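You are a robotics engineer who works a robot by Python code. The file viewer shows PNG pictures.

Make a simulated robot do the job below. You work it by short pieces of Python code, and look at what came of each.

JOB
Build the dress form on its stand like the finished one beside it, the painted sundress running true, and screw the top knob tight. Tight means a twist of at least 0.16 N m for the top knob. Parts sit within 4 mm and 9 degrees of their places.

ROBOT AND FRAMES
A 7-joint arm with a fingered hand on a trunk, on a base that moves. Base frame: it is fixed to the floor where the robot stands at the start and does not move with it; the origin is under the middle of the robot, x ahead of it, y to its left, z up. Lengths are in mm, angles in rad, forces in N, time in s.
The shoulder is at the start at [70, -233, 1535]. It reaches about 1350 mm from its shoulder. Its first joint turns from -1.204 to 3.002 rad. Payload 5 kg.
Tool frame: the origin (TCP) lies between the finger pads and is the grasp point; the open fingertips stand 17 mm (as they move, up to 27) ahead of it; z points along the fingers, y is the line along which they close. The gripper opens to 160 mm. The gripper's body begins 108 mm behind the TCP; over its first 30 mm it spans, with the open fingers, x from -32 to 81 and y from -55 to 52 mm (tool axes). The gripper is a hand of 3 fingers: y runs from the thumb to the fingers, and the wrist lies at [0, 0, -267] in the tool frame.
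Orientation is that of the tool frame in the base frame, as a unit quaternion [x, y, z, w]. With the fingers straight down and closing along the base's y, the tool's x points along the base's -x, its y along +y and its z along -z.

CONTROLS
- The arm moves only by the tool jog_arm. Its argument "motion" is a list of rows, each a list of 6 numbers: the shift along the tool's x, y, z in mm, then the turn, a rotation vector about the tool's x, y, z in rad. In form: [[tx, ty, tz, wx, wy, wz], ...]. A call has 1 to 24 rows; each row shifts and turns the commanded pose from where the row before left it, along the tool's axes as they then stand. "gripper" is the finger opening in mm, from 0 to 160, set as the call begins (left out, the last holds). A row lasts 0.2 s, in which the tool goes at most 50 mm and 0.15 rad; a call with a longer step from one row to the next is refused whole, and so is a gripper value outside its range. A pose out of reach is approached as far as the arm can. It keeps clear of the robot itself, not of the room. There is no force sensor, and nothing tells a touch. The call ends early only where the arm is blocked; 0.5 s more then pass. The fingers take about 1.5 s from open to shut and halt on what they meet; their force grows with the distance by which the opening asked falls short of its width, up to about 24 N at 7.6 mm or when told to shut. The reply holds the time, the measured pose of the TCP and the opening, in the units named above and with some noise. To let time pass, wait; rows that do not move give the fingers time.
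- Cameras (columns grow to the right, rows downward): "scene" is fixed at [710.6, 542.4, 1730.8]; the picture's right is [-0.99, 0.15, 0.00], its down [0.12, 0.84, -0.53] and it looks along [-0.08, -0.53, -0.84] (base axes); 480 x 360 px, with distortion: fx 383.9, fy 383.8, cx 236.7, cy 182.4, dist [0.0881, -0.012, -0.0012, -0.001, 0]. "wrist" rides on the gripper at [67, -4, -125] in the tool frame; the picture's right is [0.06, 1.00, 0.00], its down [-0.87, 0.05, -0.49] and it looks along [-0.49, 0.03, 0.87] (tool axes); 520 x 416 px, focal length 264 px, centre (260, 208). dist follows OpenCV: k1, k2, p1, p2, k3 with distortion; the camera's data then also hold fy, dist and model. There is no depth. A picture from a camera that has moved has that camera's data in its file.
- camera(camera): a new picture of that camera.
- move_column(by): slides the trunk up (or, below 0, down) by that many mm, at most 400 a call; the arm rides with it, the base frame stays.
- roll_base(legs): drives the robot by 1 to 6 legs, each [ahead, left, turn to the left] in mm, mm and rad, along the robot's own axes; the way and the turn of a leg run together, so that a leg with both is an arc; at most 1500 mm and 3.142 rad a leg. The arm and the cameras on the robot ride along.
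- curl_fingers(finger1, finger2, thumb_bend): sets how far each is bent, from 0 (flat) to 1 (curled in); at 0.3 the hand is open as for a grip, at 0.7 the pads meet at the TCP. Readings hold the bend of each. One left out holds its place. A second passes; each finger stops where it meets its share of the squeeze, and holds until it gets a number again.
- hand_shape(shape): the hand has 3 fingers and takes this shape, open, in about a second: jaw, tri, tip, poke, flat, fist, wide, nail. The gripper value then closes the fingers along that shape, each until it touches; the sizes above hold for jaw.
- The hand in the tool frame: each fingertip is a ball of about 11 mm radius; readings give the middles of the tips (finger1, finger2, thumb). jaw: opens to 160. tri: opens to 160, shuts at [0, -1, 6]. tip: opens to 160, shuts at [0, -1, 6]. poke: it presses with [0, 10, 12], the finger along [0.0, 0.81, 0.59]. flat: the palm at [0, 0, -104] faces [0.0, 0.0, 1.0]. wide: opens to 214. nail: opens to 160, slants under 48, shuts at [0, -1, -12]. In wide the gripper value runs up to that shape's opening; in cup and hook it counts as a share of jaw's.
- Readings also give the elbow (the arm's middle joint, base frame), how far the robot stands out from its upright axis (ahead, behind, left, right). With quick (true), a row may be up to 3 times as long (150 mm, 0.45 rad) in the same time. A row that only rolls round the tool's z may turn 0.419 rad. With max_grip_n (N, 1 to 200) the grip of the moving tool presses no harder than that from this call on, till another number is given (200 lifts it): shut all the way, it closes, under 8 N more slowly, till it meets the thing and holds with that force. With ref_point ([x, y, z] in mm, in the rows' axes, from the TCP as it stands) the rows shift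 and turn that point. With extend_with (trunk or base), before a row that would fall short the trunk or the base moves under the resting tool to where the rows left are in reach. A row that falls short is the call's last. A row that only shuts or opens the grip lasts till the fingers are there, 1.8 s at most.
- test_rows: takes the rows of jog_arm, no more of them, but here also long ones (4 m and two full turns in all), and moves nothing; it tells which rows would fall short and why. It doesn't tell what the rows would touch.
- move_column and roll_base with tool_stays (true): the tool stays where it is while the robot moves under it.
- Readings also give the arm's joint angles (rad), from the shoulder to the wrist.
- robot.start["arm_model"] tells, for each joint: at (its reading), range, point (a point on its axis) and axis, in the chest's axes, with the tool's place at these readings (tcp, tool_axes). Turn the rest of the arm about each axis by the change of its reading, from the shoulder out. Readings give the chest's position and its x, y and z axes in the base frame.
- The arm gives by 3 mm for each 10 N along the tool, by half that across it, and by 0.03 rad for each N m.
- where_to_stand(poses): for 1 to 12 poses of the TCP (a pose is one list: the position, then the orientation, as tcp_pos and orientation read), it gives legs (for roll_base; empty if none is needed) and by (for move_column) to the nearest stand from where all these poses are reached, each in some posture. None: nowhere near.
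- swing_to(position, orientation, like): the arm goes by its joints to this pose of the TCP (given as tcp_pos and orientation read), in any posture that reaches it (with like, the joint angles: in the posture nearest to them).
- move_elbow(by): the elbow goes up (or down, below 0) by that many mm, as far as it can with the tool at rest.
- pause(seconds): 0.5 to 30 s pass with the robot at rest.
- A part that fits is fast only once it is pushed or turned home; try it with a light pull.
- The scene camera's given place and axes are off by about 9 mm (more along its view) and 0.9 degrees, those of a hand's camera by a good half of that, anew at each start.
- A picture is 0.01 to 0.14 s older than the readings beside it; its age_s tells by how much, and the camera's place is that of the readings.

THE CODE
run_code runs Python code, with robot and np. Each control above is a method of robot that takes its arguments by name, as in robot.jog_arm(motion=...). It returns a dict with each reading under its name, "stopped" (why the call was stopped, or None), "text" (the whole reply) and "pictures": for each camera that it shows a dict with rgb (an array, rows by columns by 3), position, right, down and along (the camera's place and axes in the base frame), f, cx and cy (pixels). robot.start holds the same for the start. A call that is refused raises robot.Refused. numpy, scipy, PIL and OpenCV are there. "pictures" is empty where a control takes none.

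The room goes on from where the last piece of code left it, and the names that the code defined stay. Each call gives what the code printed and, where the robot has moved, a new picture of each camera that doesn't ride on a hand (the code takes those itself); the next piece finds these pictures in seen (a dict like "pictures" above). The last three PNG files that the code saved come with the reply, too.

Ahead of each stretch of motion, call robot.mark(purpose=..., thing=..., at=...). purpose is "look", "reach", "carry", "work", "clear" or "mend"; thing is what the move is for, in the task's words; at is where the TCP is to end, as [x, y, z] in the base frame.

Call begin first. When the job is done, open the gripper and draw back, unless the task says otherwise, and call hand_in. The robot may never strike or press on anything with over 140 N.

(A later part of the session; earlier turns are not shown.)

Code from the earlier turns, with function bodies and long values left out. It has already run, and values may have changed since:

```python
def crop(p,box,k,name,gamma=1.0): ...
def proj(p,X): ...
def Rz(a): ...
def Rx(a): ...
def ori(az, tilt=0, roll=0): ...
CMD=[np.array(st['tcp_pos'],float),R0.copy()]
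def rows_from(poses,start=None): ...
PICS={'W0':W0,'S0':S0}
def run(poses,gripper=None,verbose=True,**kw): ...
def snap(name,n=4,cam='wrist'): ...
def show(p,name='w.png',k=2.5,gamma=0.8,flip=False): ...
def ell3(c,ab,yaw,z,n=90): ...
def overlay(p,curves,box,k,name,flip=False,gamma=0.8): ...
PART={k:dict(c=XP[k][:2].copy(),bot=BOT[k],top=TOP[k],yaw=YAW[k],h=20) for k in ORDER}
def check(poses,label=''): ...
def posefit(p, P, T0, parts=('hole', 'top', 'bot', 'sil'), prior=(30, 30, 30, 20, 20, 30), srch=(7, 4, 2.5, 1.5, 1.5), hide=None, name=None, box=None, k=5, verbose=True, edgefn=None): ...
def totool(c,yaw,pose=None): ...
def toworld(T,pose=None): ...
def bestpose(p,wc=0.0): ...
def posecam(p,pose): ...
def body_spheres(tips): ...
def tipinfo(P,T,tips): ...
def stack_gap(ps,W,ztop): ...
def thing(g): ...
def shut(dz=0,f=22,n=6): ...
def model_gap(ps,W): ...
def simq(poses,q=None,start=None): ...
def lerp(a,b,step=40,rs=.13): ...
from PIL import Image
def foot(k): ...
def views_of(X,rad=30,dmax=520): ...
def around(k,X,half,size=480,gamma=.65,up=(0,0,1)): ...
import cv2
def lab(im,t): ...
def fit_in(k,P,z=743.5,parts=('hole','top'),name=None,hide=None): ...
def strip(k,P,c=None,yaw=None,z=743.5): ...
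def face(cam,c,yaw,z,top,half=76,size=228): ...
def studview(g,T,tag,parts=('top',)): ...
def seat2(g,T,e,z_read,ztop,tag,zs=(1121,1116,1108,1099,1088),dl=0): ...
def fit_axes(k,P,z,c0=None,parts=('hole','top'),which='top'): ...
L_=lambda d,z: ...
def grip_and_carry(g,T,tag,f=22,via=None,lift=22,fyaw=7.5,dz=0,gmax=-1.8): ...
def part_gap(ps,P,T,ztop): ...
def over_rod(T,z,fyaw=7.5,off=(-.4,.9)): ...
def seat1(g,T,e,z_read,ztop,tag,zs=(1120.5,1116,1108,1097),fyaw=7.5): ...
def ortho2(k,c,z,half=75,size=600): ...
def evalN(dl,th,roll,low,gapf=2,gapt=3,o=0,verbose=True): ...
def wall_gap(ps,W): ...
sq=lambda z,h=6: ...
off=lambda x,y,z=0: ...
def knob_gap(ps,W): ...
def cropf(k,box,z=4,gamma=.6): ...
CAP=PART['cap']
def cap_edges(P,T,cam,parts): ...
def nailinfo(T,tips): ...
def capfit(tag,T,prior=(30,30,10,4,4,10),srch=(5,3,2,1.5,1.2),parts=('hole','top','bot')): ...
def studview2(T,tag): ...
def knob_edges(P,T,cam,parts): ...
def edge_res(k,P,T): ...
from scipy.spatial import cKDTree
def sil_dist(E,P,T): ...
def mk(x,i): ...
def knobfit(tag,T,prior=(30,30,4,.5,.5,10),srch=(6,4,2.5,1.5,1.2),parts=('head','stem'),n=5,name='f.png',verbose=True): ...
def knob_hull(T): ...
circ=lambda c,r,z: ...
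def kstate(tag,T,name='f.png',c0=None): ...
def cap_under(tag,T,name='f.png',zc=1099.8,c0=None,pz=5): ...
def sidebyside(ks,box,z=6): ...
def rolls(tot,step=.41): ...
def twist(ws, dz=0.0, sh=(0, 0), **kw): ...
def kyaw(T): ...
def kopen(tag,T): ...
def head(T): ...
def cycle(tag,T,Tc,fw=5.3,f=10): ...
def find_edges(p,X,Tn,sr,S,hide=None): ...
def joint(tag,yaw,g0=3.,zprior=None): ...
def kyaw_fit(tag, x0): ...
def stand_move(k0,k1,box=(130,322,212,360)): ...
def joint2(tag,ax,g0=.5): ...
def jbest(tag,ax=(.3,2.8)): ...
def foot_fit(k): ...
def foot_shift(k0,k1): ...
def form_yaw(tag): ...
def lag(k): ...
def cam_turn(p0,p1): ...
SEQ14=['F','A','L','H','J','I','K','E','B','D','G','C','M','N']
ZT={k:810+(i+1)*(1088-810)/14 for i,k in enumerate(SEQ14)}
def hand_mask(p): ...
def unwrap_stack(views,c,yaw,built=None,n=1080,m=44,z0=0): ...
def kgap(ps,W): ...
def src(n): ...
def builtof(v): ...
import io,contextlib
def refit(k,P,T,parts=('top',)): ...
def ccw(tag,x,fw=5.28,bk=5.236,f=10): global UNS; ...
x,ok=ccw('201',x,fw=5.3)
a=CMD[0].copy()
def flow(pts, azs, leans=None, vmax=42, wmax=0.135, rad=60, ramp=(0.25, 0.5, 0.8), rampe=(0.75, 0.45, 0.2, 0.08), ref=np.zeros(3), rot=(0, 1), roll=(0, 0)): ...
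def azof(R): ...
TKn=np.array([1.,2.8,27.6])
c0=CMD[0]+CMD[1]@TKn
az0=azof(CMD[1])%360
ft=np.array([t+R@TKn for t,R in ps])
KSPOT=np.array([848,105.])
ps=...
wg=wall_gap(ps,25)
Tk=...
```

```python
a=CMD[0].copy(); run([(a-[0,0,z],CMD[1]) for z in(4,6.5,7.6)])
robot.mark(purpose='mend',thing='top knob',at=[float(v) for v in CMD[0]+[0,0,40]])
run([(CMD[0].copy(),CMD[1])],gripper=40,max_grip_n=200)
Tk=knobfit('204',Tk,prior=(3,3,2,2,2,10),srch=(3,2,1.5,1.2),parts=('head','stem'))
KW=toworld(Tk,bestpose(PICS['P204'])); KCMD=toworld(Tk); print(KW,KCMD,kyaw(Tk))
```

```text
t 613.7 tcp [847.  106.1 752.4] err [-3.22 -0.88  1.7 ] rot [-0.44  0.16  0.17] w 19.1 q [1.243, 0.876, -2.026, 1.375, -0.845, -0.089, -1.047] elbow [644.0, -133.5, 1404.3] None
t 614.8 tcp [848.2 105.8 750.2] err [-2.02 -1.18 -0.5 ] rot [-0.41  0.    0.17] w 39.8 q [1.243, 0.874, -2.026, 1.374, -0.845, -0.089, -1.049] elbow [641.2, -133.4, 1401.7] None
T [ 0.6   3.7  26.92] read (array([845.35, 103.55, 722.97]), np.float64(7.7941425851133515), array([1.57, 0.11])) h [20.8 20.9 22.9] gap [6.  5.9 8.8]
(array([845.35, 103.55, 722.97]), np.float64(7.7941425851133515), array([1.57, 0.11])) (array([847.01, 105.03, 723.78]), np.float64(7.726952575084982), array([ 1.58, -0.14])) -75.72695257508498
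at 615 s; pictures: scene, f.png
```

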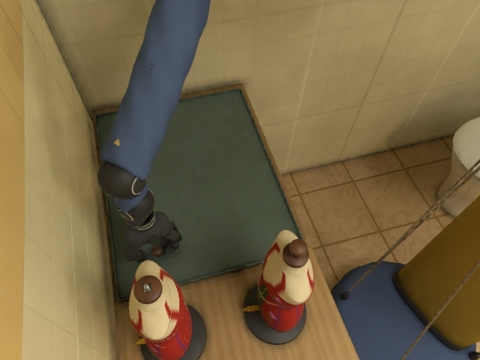

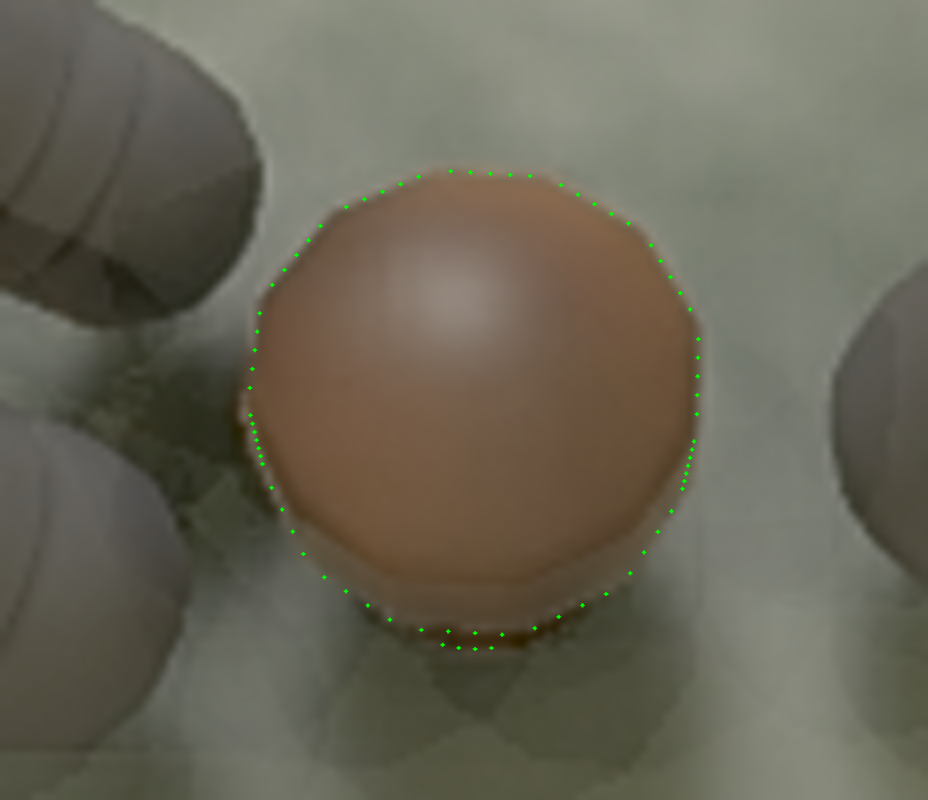

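```python
def form_pts(c,ks,dz=0,cap=False,rod=True,yaw=7.5):
    pts=[]
    for k in ks:
        P=PART[k]
        for s in np.linspace(0,1,9): pts.append(ell3(c,np.array(P['bot'])*(1-s)+np.array(P['top'])*s,yaw,ZT[k]-19.86*(1-s)+dz,120))
    P=PART[ks[-1]]
    for f in np.linspace(.1,.95,14): pts.append(ell3(c,np.array(P['top'])*f,yaw,ZT[ks[-1]]+dz,90))
    if cap:
        for r_,z in((24,1088),(24,1092),(23,1096),(17,1098),(12,1100),(7,1100)): pts.append(ell3(c,(r_,r_),0,z+dz,40))
    if rod:
        for z in np.arange(950,1100.4,2.): pts.append(ell3(c,(8,8),0,z,12))
        for z in np.arange(1101.4,1115.5,2.): pts.append(ell3(c,(4,4),0,z,12))
    return cKDTree(np.vstack(pts))
def hand_S(W): return np.vstack([body_spheres([(15,W/2+11,6),(-15,W/2+11,6),(0,-W/2-12,5)]),[[68,-4,-130,20],[68,-4,-150,20],[48,-4,-150,14]]])
def tgap(tr,ps,W):
    S=hand_S(W); return [round((tr.query(S[:,:3]@R.T+t)[0]-S[:,3]).min(),1) for t,R in ps]
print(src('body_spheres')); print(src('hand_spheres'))
ROD2=np.array([817.3,324.6]); FULL=form_pts(ROD2,SEQ14,cap=True)
ud=np.array([np.cos(np.radians(97.5)),np.sin(np.radians(97.5))]); a=CMD[0].copy(); hvD=np.r_[ROD2+Rz(97.5)[:2,:2]@[0,-.6],1036.]
ps=flow([a,a+[0,0,70],[*(ROD2-ud*175),1046],[*(ROD2-ud*60),1044],hvD],(azof(CMD[1]),97.5),rad=(40,110,30),roll=(0,-.5),rot=(0.1,.7),vmax=46)
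print(len(ps),np.array([t for t,R in ps]).round()); print(tgap(FULL,ps,112),wall_gap(ps,112),model_gap(ps,112)); check(ps)
print(tgap(FULL,[(hvD-[0,0,z],ps[-1][1]) for z in(0,8,16,24)],108))
```

```text
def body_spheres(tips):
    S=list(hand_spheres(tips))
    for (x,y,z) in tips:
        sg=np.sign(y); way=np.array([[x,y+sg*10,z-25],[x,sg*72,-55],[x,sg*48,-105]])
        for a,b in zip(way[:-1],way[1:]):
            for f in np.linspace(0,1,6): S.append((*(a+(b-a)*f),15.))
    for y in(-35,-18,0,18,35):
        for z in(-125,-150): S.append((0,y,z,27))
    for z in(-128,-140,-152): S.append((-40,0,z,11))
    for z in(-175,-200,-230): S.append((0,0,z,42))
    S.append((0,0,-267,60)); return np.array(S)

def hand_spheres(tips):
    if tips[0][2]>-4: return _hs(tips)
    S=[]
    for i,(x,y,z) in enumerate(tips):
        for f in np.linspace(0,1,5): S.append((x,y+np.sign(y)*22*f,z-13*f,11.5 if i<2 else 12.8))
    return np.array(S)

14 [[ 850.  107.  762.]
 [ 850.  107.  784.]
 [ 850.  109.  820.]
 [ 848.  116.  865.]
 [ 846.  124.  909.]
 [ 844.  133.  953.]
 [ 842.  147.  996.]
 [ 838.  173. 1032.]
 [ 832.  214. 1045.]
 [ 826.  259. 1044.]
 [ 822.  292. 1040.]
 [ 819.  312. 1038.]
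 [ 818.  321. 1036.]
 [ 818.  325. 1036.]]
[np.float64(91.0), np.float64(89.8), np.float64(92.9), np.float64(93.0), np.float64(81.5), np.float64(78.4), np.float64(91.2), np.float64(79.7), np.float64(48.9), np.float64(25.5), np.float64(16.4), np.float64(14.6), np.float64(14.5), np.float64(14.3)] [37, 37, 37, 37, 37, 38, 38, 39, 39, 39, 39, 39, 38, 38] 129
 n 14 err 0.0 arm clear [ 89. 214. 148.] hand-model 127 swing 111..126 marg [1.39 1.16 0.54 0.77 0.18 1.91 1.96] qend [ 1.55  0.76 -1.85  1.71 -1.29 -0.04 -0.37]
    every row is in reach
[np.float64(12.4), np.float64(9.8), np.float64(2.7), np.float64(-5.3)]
at 615 s; pictures: scene
```

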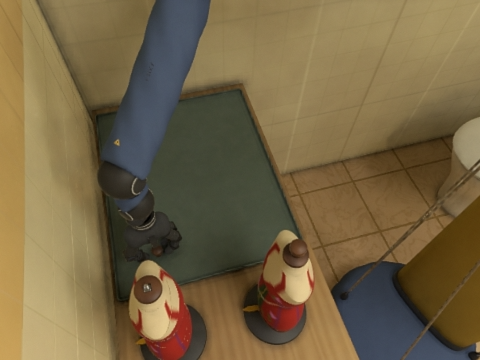

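```python
robot.mark(purpose='mend',thing='upper slices of the dress form',at=[float(v) for v in hvD-[0,0,24]])
run(ps,gripper=112); p=snap('P205',6); s=snap('S205',3,'scene')
bp=bestpose(p); print(bp[0],azof(bp[1]),bp[1][:,2])
cam=posecam(p,bp)
cur=[ell3(ROD2,PART[k]['top'],7.5,ZT[k]) for k in('D','G','C','M')]+[ell3(ROD2,(24,24),0,1092)]
overlay(dict(cam,rgb=p['rgb']),cur,(0,0,520,416),2.5,'w.png',flip=True,gamma=.6)
```

```text
t 618.0 tcp [ 818.   324.7 1034.4] err [ 0.11  0.02 -1.6 ] rot [-0.31  0.29 -0.12] w 111.3 q [1.634, 0.747, -1.936, 1.726, -1.258, 0.003, -0.346] elbow [691.2, -55.0, 1538.4] None
[ 817.41  324.92 1034.75] 97.48015314376897 [-0.01 -0.   -1.  ]
Traceback (most recent call last):
  File "code323", line 6, in <module>
    overlay(dict(cam,rgb=p['rgb']),cur,(0,0,520,416),2.5,'w.png',flip=True,gamma=.6)
    ~~~~~~~^^^^^^^^^^^^^^^^^^^^^^^^^^^^^^^^^^^^^^^^^^^^^^^^^^^^^^^^^^^^^^^^^^^^^^^^^
  File "code23", line 14, in overlay
    for X,col in curves:
        ^^^^^
ValueError: too many values to unpack (expected 2)
at 618 s; pictures: scene
```

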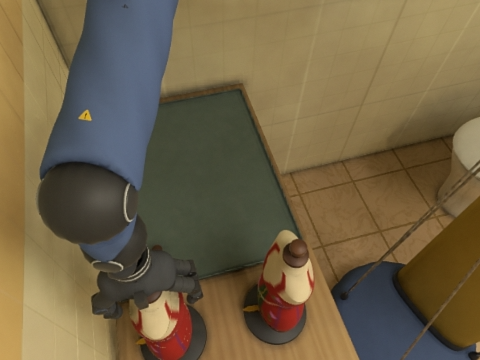

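```python
def ov(tag,c,ks,dz=0,name='w.png',cap=True,yaw=7.5,box=(0,0,520,416),k=2.5,pose=None):
    p=PICS['P'+tag]; cam=posecam(p,pose or bestpose(p)); im=crop(np.asarray(p['rgb'])[::-1,::-1],box,k,None,.6).copy()
    cur=[ell3(c,PART[q]['top'],yaw,ZT[q]+dz,120) for q in ks]+([ell3(c,(24,24),0,1088+dz),ell3(c,(23,23),0,1095.5+dz)] if cap else [])
    for X in cur:
        for u in np.array([519,415])-proj(cam,X):
            if np.abs(u).max()<2000: cv2.circle(im,tuple(np.round(((u-box[:2]+.5)*k-.5)*16).astype(int)),20,(0,255,0),-1,cv2.LINE_AA,4)
    Image.fromarray(im).save(name)
ov('205',ROD2,'DGCM'); print(PICS['P205']['read']['fingertips'])
```

```text
[[15.0, 66.1, 6.6], [-15.3, 65.6, 6.0], [-0.4, -67.2, 5.0]]
at 618 s; pictures: w.png
```

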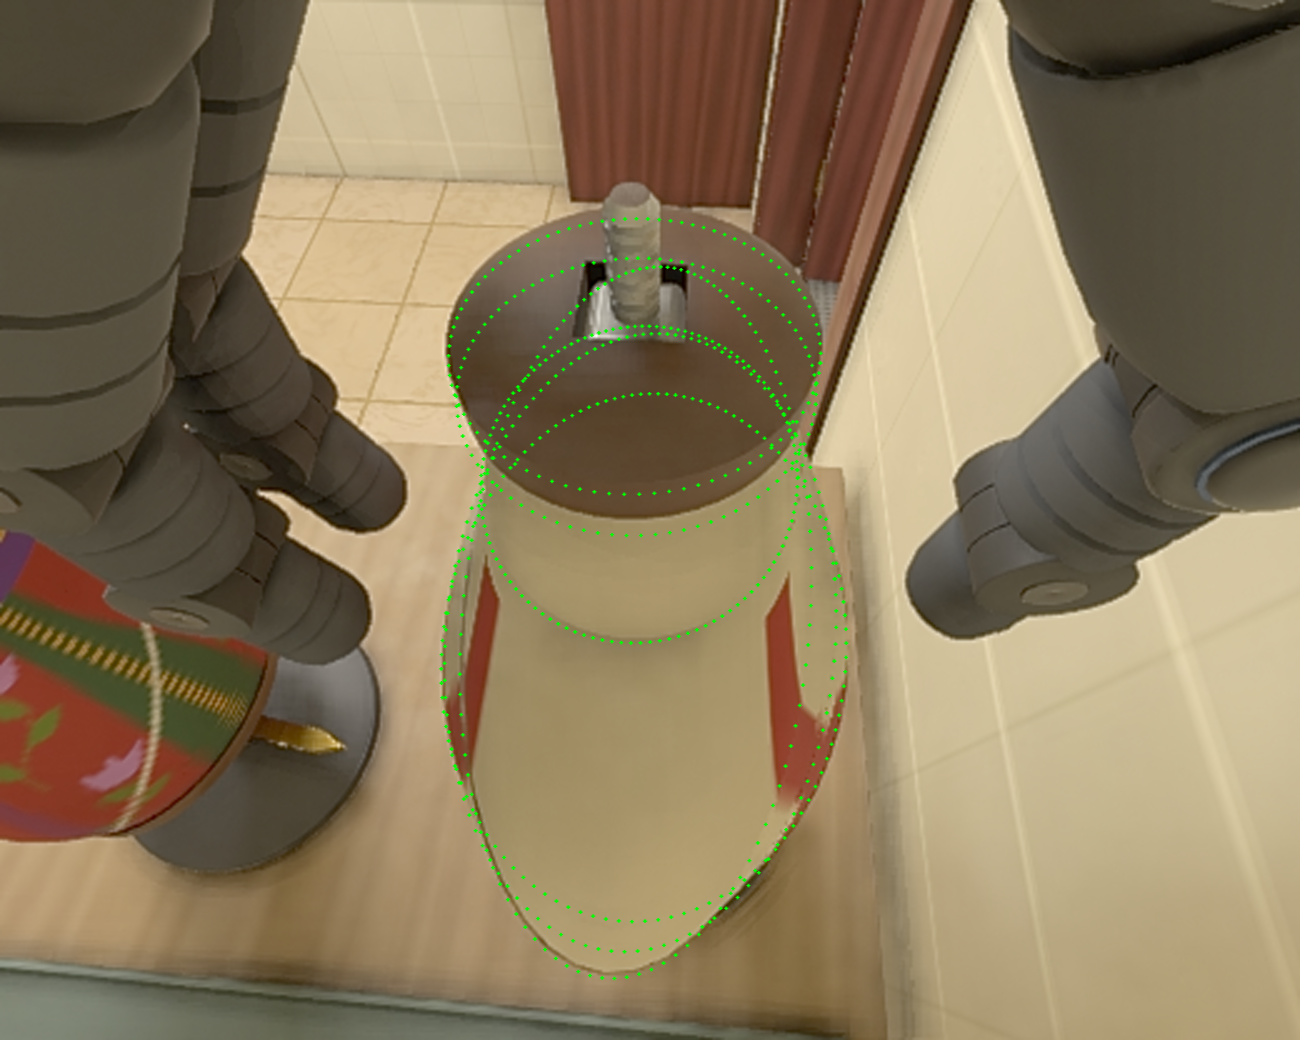

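```python
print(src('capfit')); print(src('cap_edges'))
p=PICS['P205']; bp=bestpose(p)
Tc=posefit(p,CAP,totool([*ROD2,1099.8],7.5,bp),parts=('hole','top','bot'),prior=(30,30,10,1,1,3),srch=(5,3,2,1.5,1.2),edgefn=cap_edges,name='f.png'); print(Tc[0],toworld(Tc,bp))
near=lambda uv,lab: uv[:,1]>150
TC=posefit(p,PART['C'],totool([*ROD2,ZT['C']],7.5,bp),parts=('top',),prior=(30,30,3,.5,.5,3),srch=(3,2,1.5,1.2),hide=near,name='a.png'); print(TC[0],toworld(TC,bp))
```

```text
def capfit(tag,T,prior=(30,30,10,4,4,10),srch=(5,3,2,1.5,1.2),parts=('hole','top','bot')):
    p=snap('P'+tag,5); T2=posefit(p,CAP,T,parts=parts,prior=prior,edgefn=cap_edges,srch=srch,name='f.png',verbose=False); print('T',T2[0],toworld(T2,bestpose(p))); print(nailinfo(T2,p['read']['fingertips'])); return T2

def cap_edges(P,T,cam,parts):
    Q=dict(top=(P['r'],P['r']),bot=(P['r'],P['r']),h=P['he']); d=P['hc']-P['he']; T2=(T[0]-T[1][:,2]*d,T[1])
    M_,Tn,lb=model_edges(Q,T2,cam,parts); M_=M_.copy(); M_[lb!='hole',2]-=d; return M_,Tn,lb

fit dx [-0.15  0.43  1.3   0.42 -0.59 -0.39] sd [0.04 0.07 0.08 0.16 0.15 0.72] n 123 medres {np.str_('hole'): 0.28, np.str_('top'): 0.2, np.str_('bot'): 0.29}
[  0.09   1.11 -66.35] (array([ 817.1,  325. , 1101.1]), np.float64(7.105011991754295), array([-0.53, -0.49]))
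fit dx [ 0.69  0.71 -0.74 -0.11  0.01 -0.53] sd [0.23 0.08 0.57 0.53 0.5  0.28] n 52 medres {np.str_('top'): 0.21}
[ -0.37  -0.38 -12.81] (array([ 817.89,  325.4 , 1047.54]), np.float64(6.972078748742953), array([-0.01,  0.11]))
at 618 s; pictures: f.png, a.png
```

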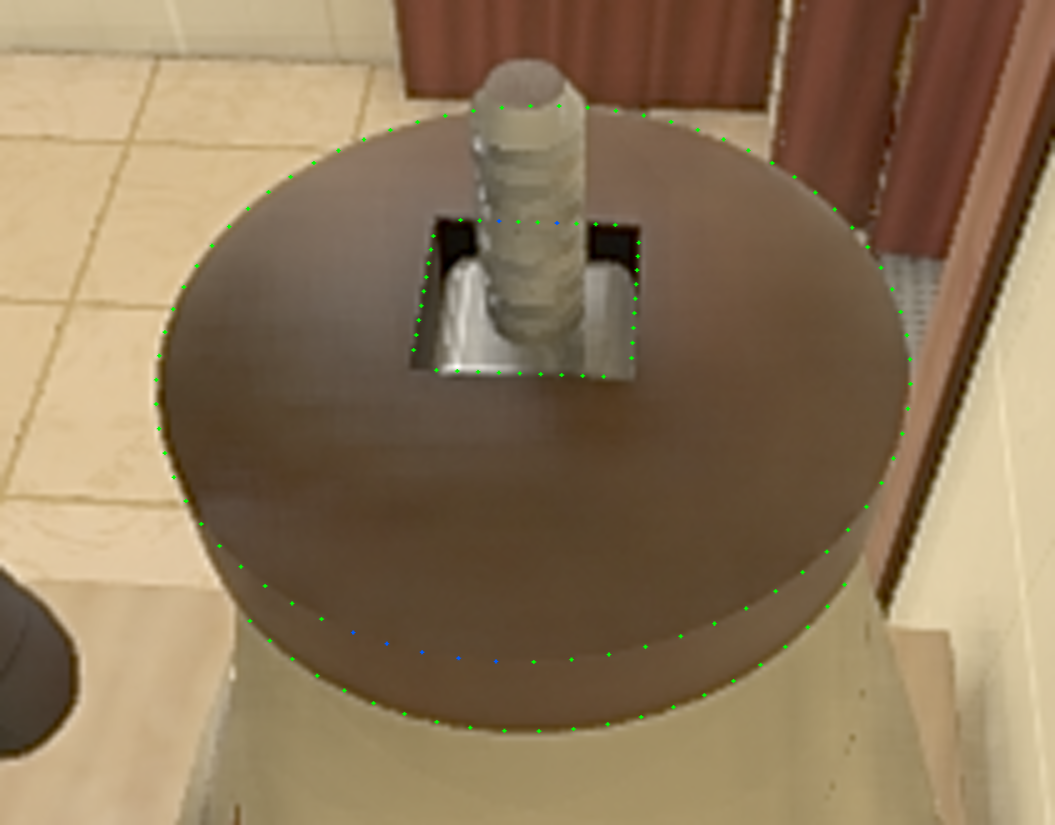

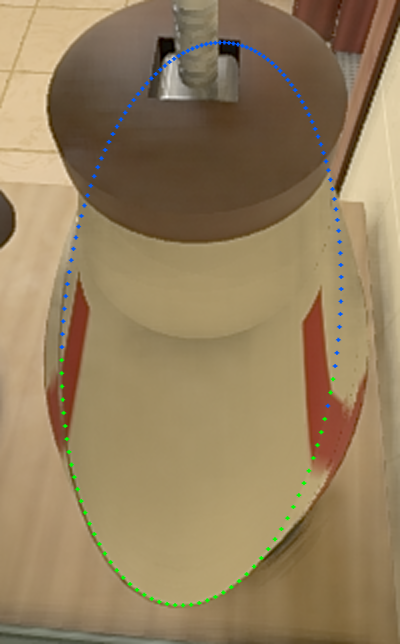

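```python
a=CMD[0].copy(); sh=CMD[1]@np.array([0,.6,0])
run([(a+sh*min(1,2*s)-[0,0,22.4*s],CMD[1]) for s in(.4,.78,.95,1)],gripper=106)
def unitfit(tag,Tc,n=5,name='f.png',srch=(5,3,2,1.5,1.2),parts=('top','bot','hole')):
    p=snap('P'+tag,n) if n else PICS['P'+tag]; bp=bestpose(p)
    Tc=posefit(p,CAP,Tc,parts=parts,prior=(10,10,10,1.5,1.5,3),srch=srch,edgefn=cap_edges,name=name,verbose=False)
    TD=(Tc[0]-Tc[1][:,2]*91.7,Tc[1]); print(tag,'cap in tool',Tc[0].round(2),'world',[np.round(v,1) for v in toworld(Tc,bp)],'| D',TD[0].round(1),tipinfo(PART['D'],TD,p['read']['fingertips'])); return Tc
Tc=unitfit('206',(Tc[0]-[0,.6,22.4],Tc[1])); show(PICS['P206'],'w.png',2.5,.6,flip=True)
```

```text
t 619.1 tcp [ 817.3  324.7 1011.8] err [-0.    0.1  -1.81] rot [-0.31  0.29  0.04] w 103.8 q [1.632, 0.738, -1.967, 1.719, -1.225, 0.0, -0.346] elbow [691.8, -49.9, 1526.0] None
206 cap in tool [  0.08   1.   -88.83] world [array([ 817.2,  324.8, 1101.1]), np.float64(5.8), array([-0.3, -0.7])] | D [-1.2 -0.7  2.8] h18.6 gap5.7 h18.0 gap5.8 h17.0 gap4.5
at 619 s; pictures: scene, f.png, w.png
```

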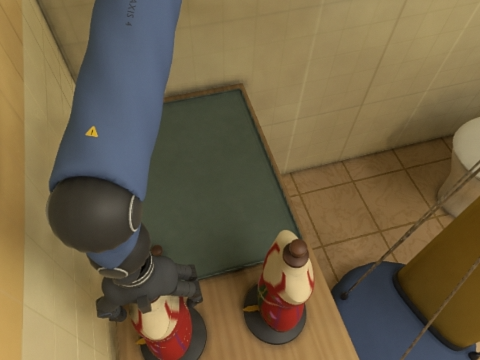

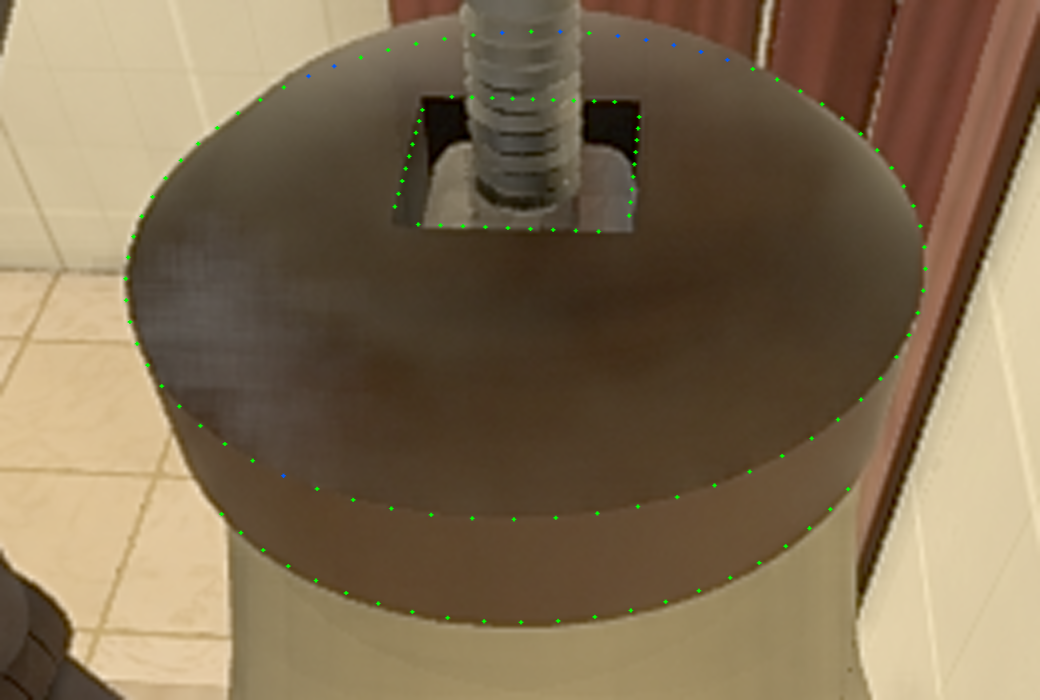

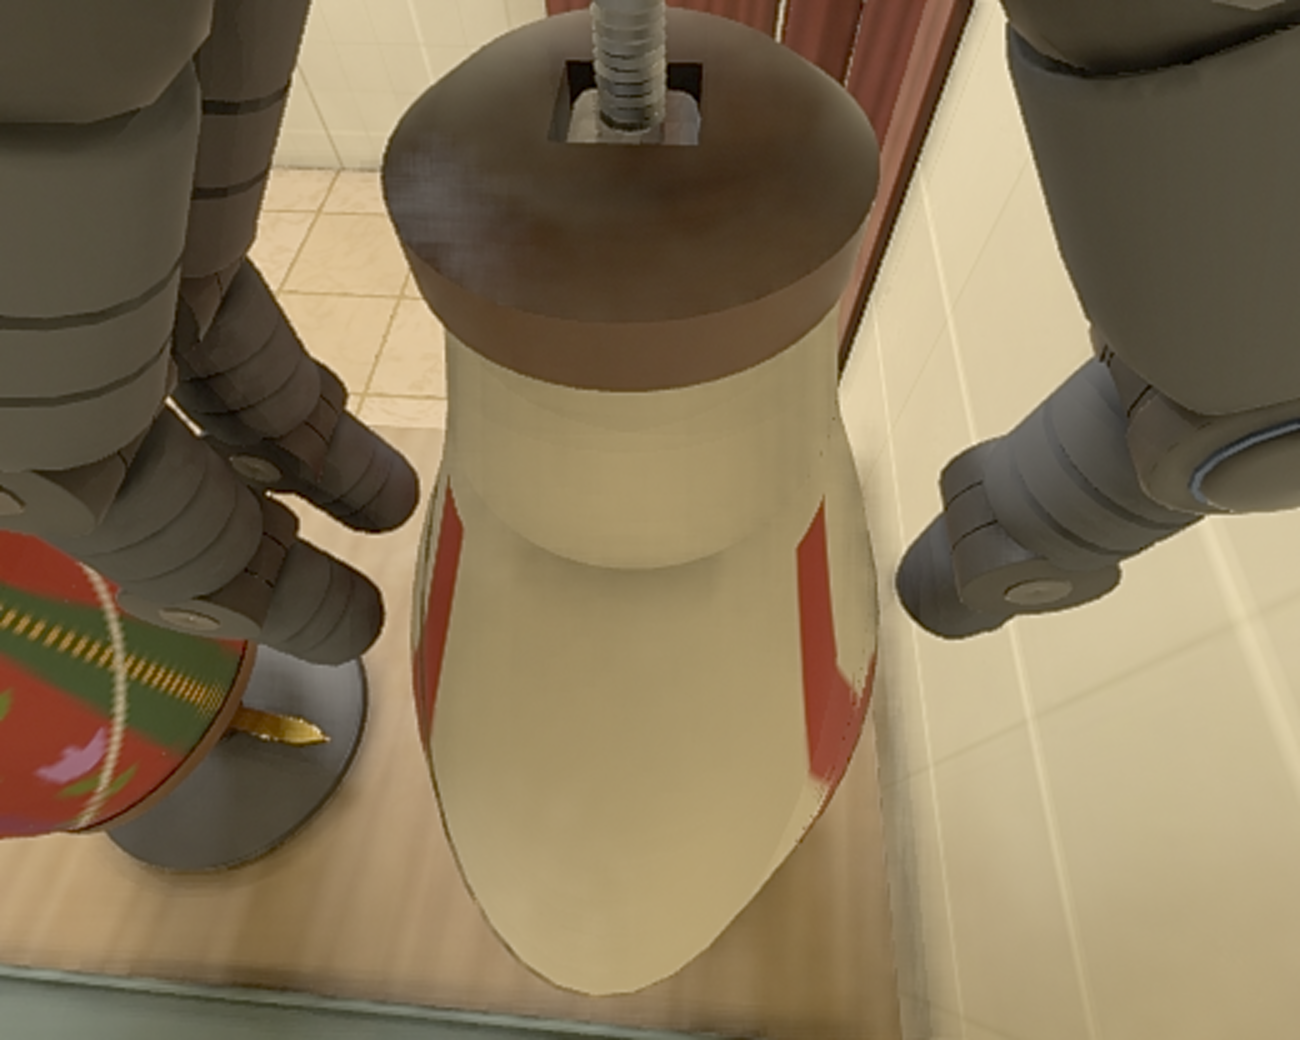

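```python
r=shut(-1.3,23,6); Tc=unitfit('207',(Tc[0]-[0,0,1.3],Tc[1]))
a=CMD[0].copy(); robot.mark(purpose='mend',thing='upper slices of the dress form',at=[700.,70.,747.])
r=run([(a+[0,0,z],CMD[1]) for z in(2,6,12,18)]); print(r['fingertips']); Tc=unitfit('208',Tc); show(PICS['P208'],'w.png',2.5,.6,flip=True)
```

```text
t 620.6 tcp [ 816.4  322.5 1011.2] err [-0.9  -2.1  -1.11] rot [-0.31  0.29 -0.12] w 88.7 q [1.63, 0.74, -1.967, 1.719, -1.223, -0.002, -0.346] elbow [693.6, -51.7, 1527.3] None
[[14.3, 53.0, 5.1], [-14.1, 54.0, 6.6], [0.4, -57.7, 4.8]]
207 cap in tool [ -0.65   0.78 -90.42] world [array([ 817.3,  323.8, 1101.9]), np.float64(8.0), array([-0.3, -0.4])] | D [-1.5 -0.9  1.3] h17.3 gap-3.3 h15.6 gap-3.1 h15.4 gap-3.3
t 621.8 tcp [ 816.6  324.4 1028.5] err [-0.7  -0.2  -1.81] rot [-0.24  0.38 -0.12] w 88.6 q [1.649, 0.747, -1.957, 1.731, -1.243, 0.01, -0.34] elbow [691.9, -53.8, 1534.9] None
[[14.3, 53.0, 5.1], [-14.1, 54.0, 6.6], [0.4, -57.7, 4.8]]
208 cap in tool [ -0.14   0.74 -90.18] world [array([ 817.4,  324.7, 1118. ]), np.float64(7.3), array([-0.2, -0.4])] | D [-0.9 -0.9  1.5] h17.5 gap-3.5 h15.8 gap-3.0 h15.7 gap-3.2
at 622 s; pictures: scene, f.png, w.png
```

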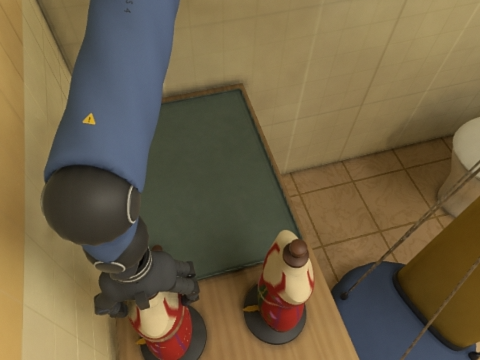

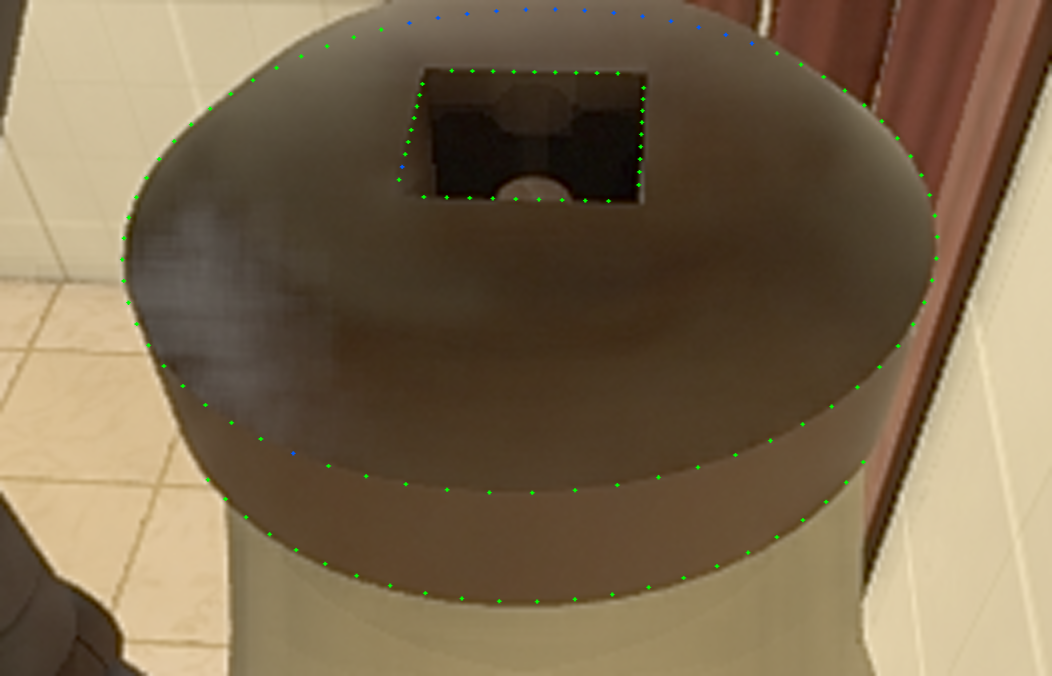

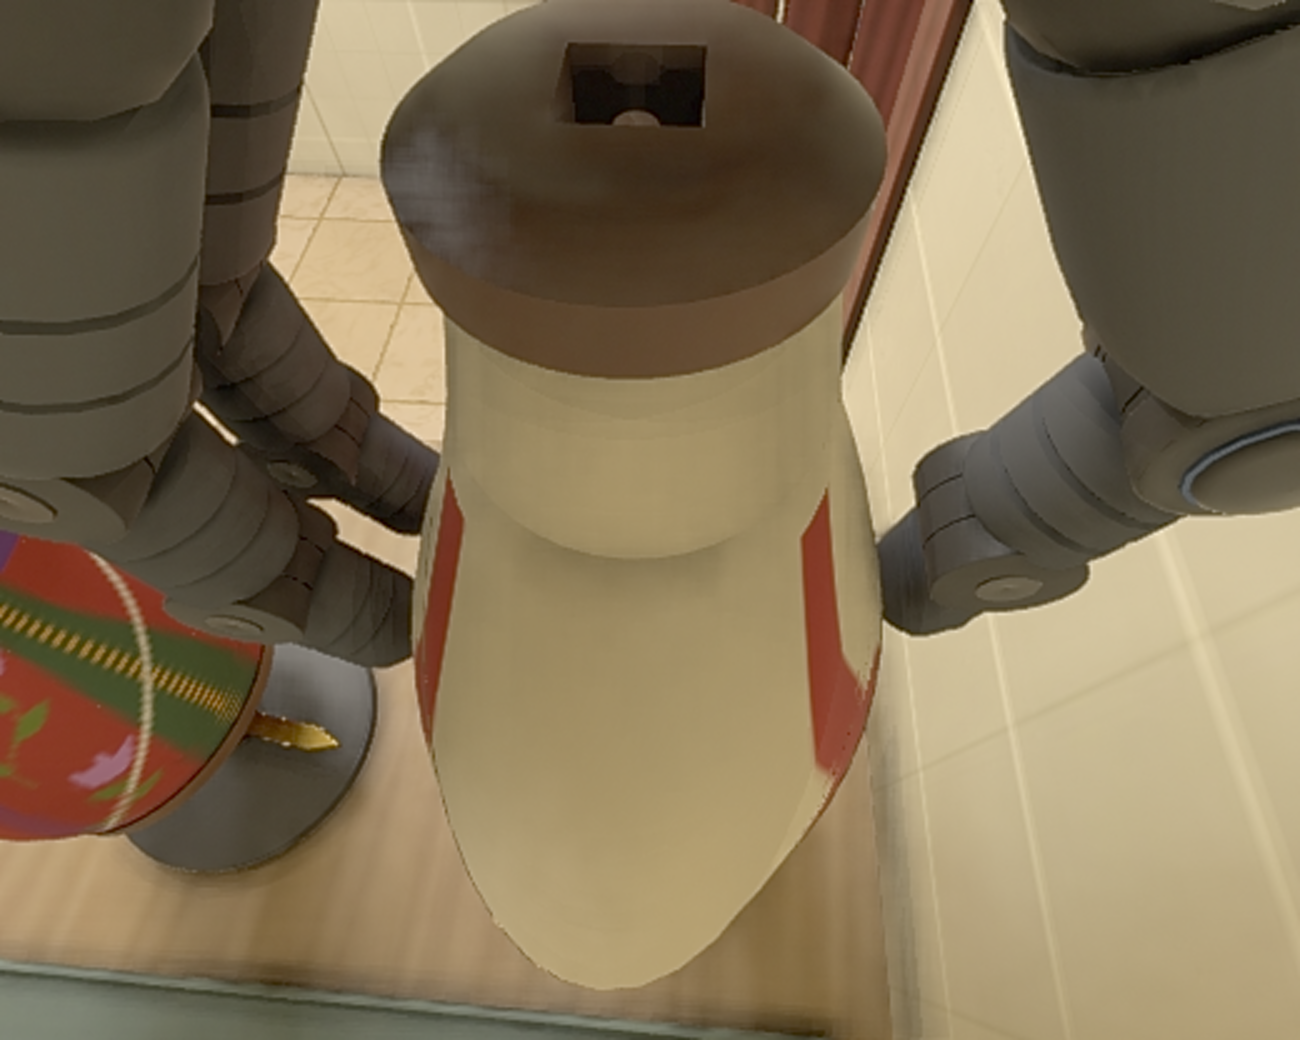

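```python
a=CMD[0].copy()
r=run([(a+[-.15*z/122,-.25*z/122,z],CMD[1]) for z in(6,18,34,52,70,88,104,115,121,123)]); print(r['fingertips']); Tc=unitfit('209',Tc); show(PICS['P209'],'w.png',2.5,.6,flip=True)
s=snap('S209',4,'scene'); crop(s,(80,220,240,360),6,'s.png',.7)
```

```text
t 624.0 tcp [ 816.8  325.3 1152.4] err [-0.35  0.95 -0.91] rot [-0.31  0.29 -0.12] w 87.8 q [1.878, 0.74, -2.044, 1.801, -1.274, 0.168, -0.284] elbow [678.3, -58.8, 1636.2] None
[[14.3, 53.0, 5.1], [-14.1, 54.0, 6.6], [0.4, -57.7, 4.8]]
209 cap in tool [ -0.25   0.58 -89.91] world [array([ 817.3,  325.9, 1242.2]), np.float64(7.2), array([-0.2, -0.4])] | D [-1.1 -0.9  1.8] h17.7 gap-3.5 h15.9 gap-3.0 h16.1 gap-3.1
at 624 s; pictures: scene, f.png, w.png, s.png
```

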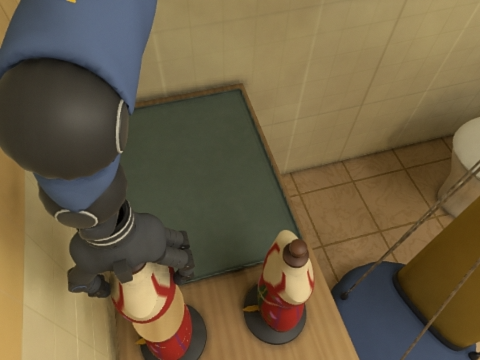

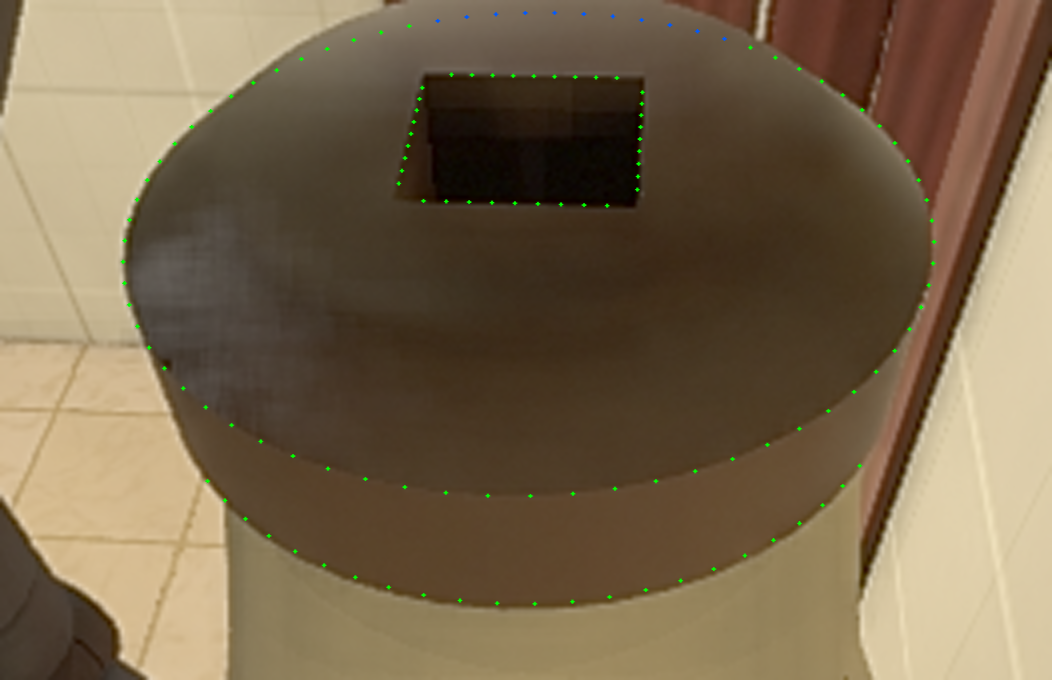

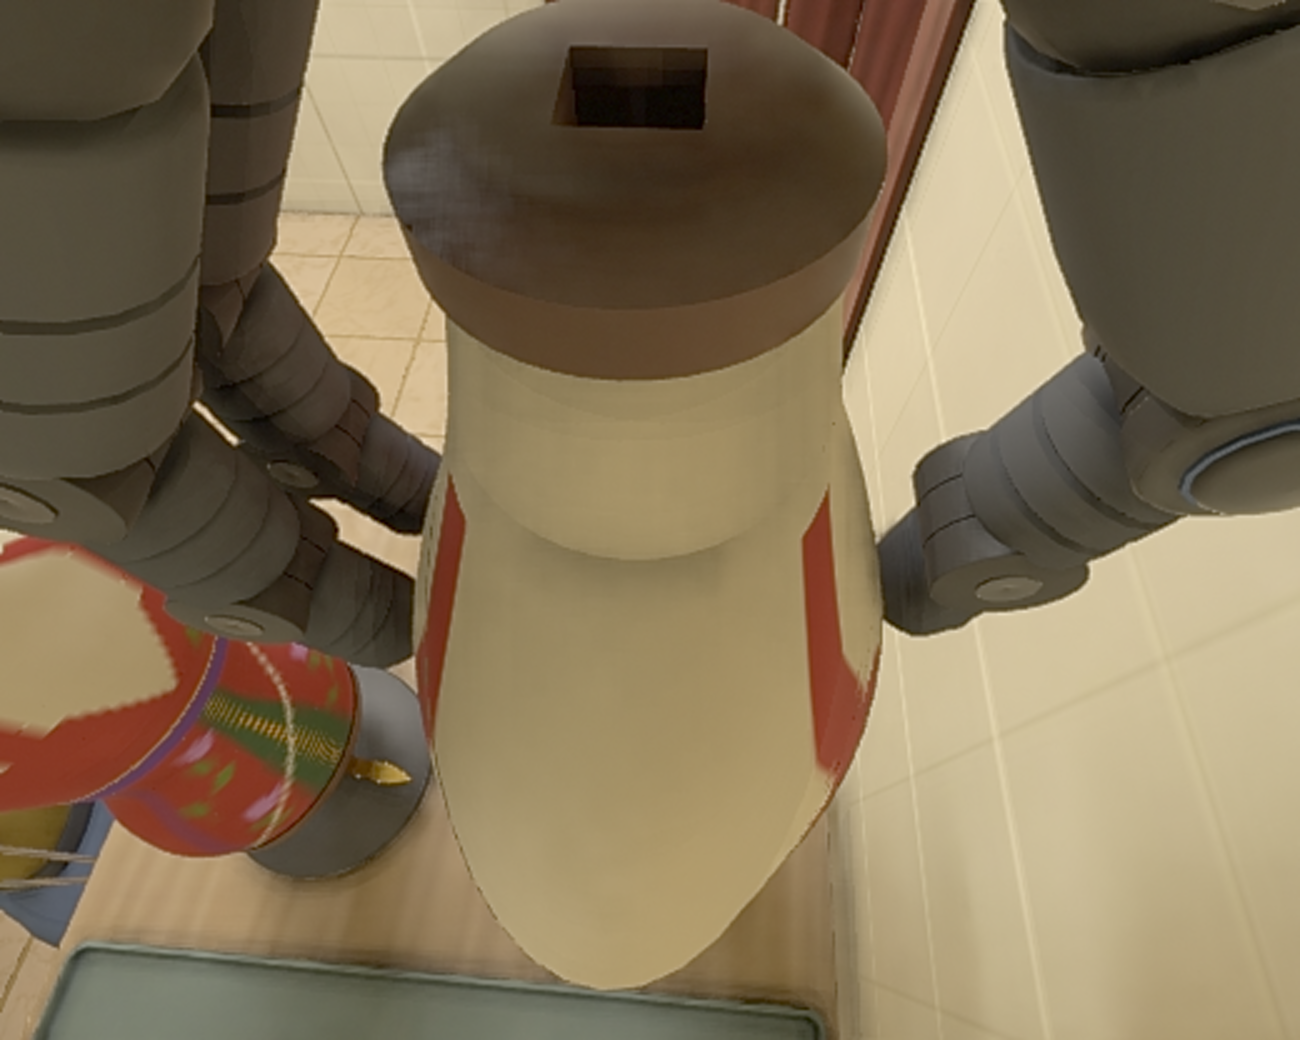

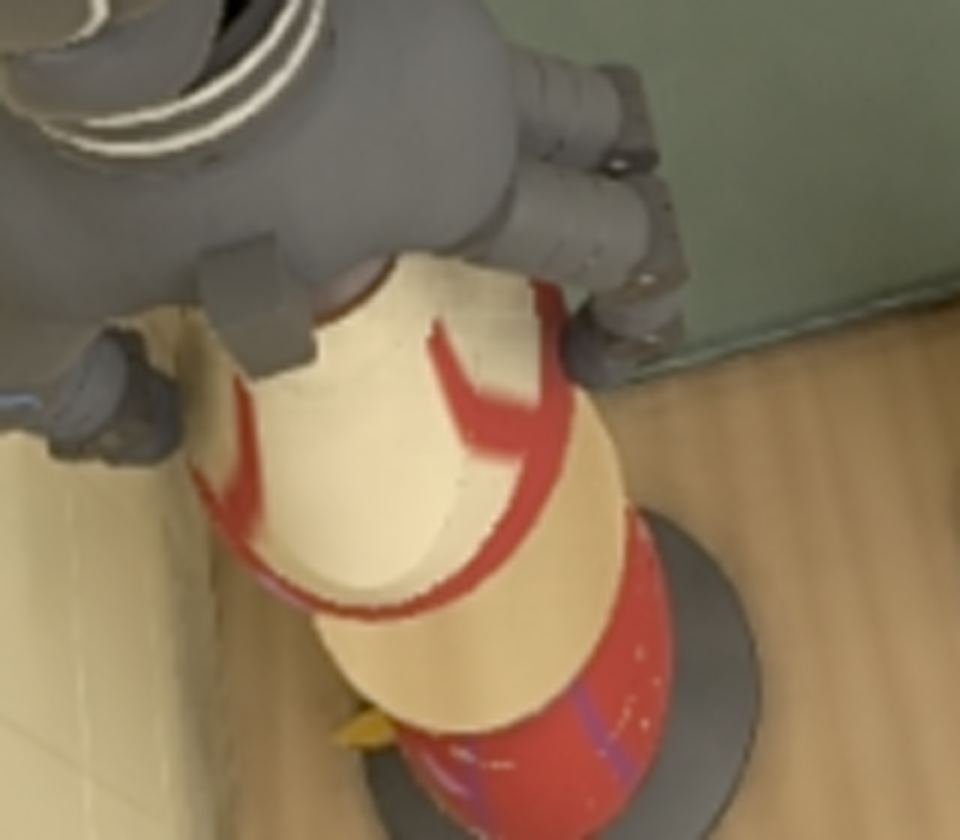

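```python
UB=Tc[0]-Tc[1][:,2]*111.7   # bottom centre of the unit in the tool frame
c0=CMD[0]+CMD[1]@UB; DSPOT=np.array([712,80.]); print(c0)
ps=flow([c0,[*(ROD2-ud*165+[-28,0]),c0[2]+6],[*DSPOT,900],[*DSPOT,723.7+8]],(97.5,97.5),rad=(75,70),ref=UB,roll=(-.5,-.5),ramp=(.12,.3,.55,.8),rampe=(.8,.55,.3,.12),vmax=38)
LOW=form_pts(ROD2,SEQ14[:9]); UP=form_pts(np.zeros(2),SEQ14[9:],dz=-988.7,cap=True,rod=False).data
def ugap(ps,Tc):
    Xt=(UP-[0,0,111.3])@Rz(-7.5).T@Tc[1].T+Tc[0]; return [round(LOW.query(Xt@R.T+t)[0].min()) for t,R in ps]
ug=ugap(ps,Tc); print(len(ps),ug,min(tgap(LOW,ps,90)),min(wall_gap(ps,90)),model_gap(ps,90))
if check(ps) and min(ug)>11 and model_gap(ps,90)>40:
    robot.mark(purpose='mend',thing='upper slices of the dress form',at=[float(v) for v in ps[-1][0]-[0,0,8]])
    r=run(ps); print(r['fingertips']); Tc=unitfit('210',Tc); show(PICS['P210'],'w.png',2.5,.6,flip=True)
```

```text
[ 818.02  325.81 1131.53]
20 [49, 44, 29, 20, 42, 74, 99, 110, 97, 98, 110, 124, 137, 139, 140, 140, 142, 144, 146, 147] 48.5 46 147
 n 20 err 0.0 arm clear [ 92. 136. 198.] hand-model 146 swing 115..133 marg [1.03 1.15 0.28 0.53 0.17 1.78 2.37] qend [ 1.39  0.99 -2.29  1.74 -0.72 -0.22 -0.63]
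    every row is in reach
t 628.4 tcp [709.1  77.  755.1] err [-2.03 -1.54  1.62] rot [-0.31  0.29  0.04] w 87.8 q [1.309, 1.023, -2.162, 1.733, -0.792, -0.25, -0.663] elbow [611.9, -204.5, 1419.0] None
[[14.3, 53.0, 5.1], [-15.4, 52.6, 6.9], [0.4, -57.7, 4.8]]
210 cap in tool [ -0.37   0.45 -89.45] world [array([709.6,  77.9, 844.7]), np.float64(7.4), array([ 0.1, -0.5])] | D [-1.6 -0.6  2.2] h17.9 gap-3.7 h15.7 gap-4.6 h16.8 gap-2.7
at 628 s; pictures: scene, f.png, w.png
```

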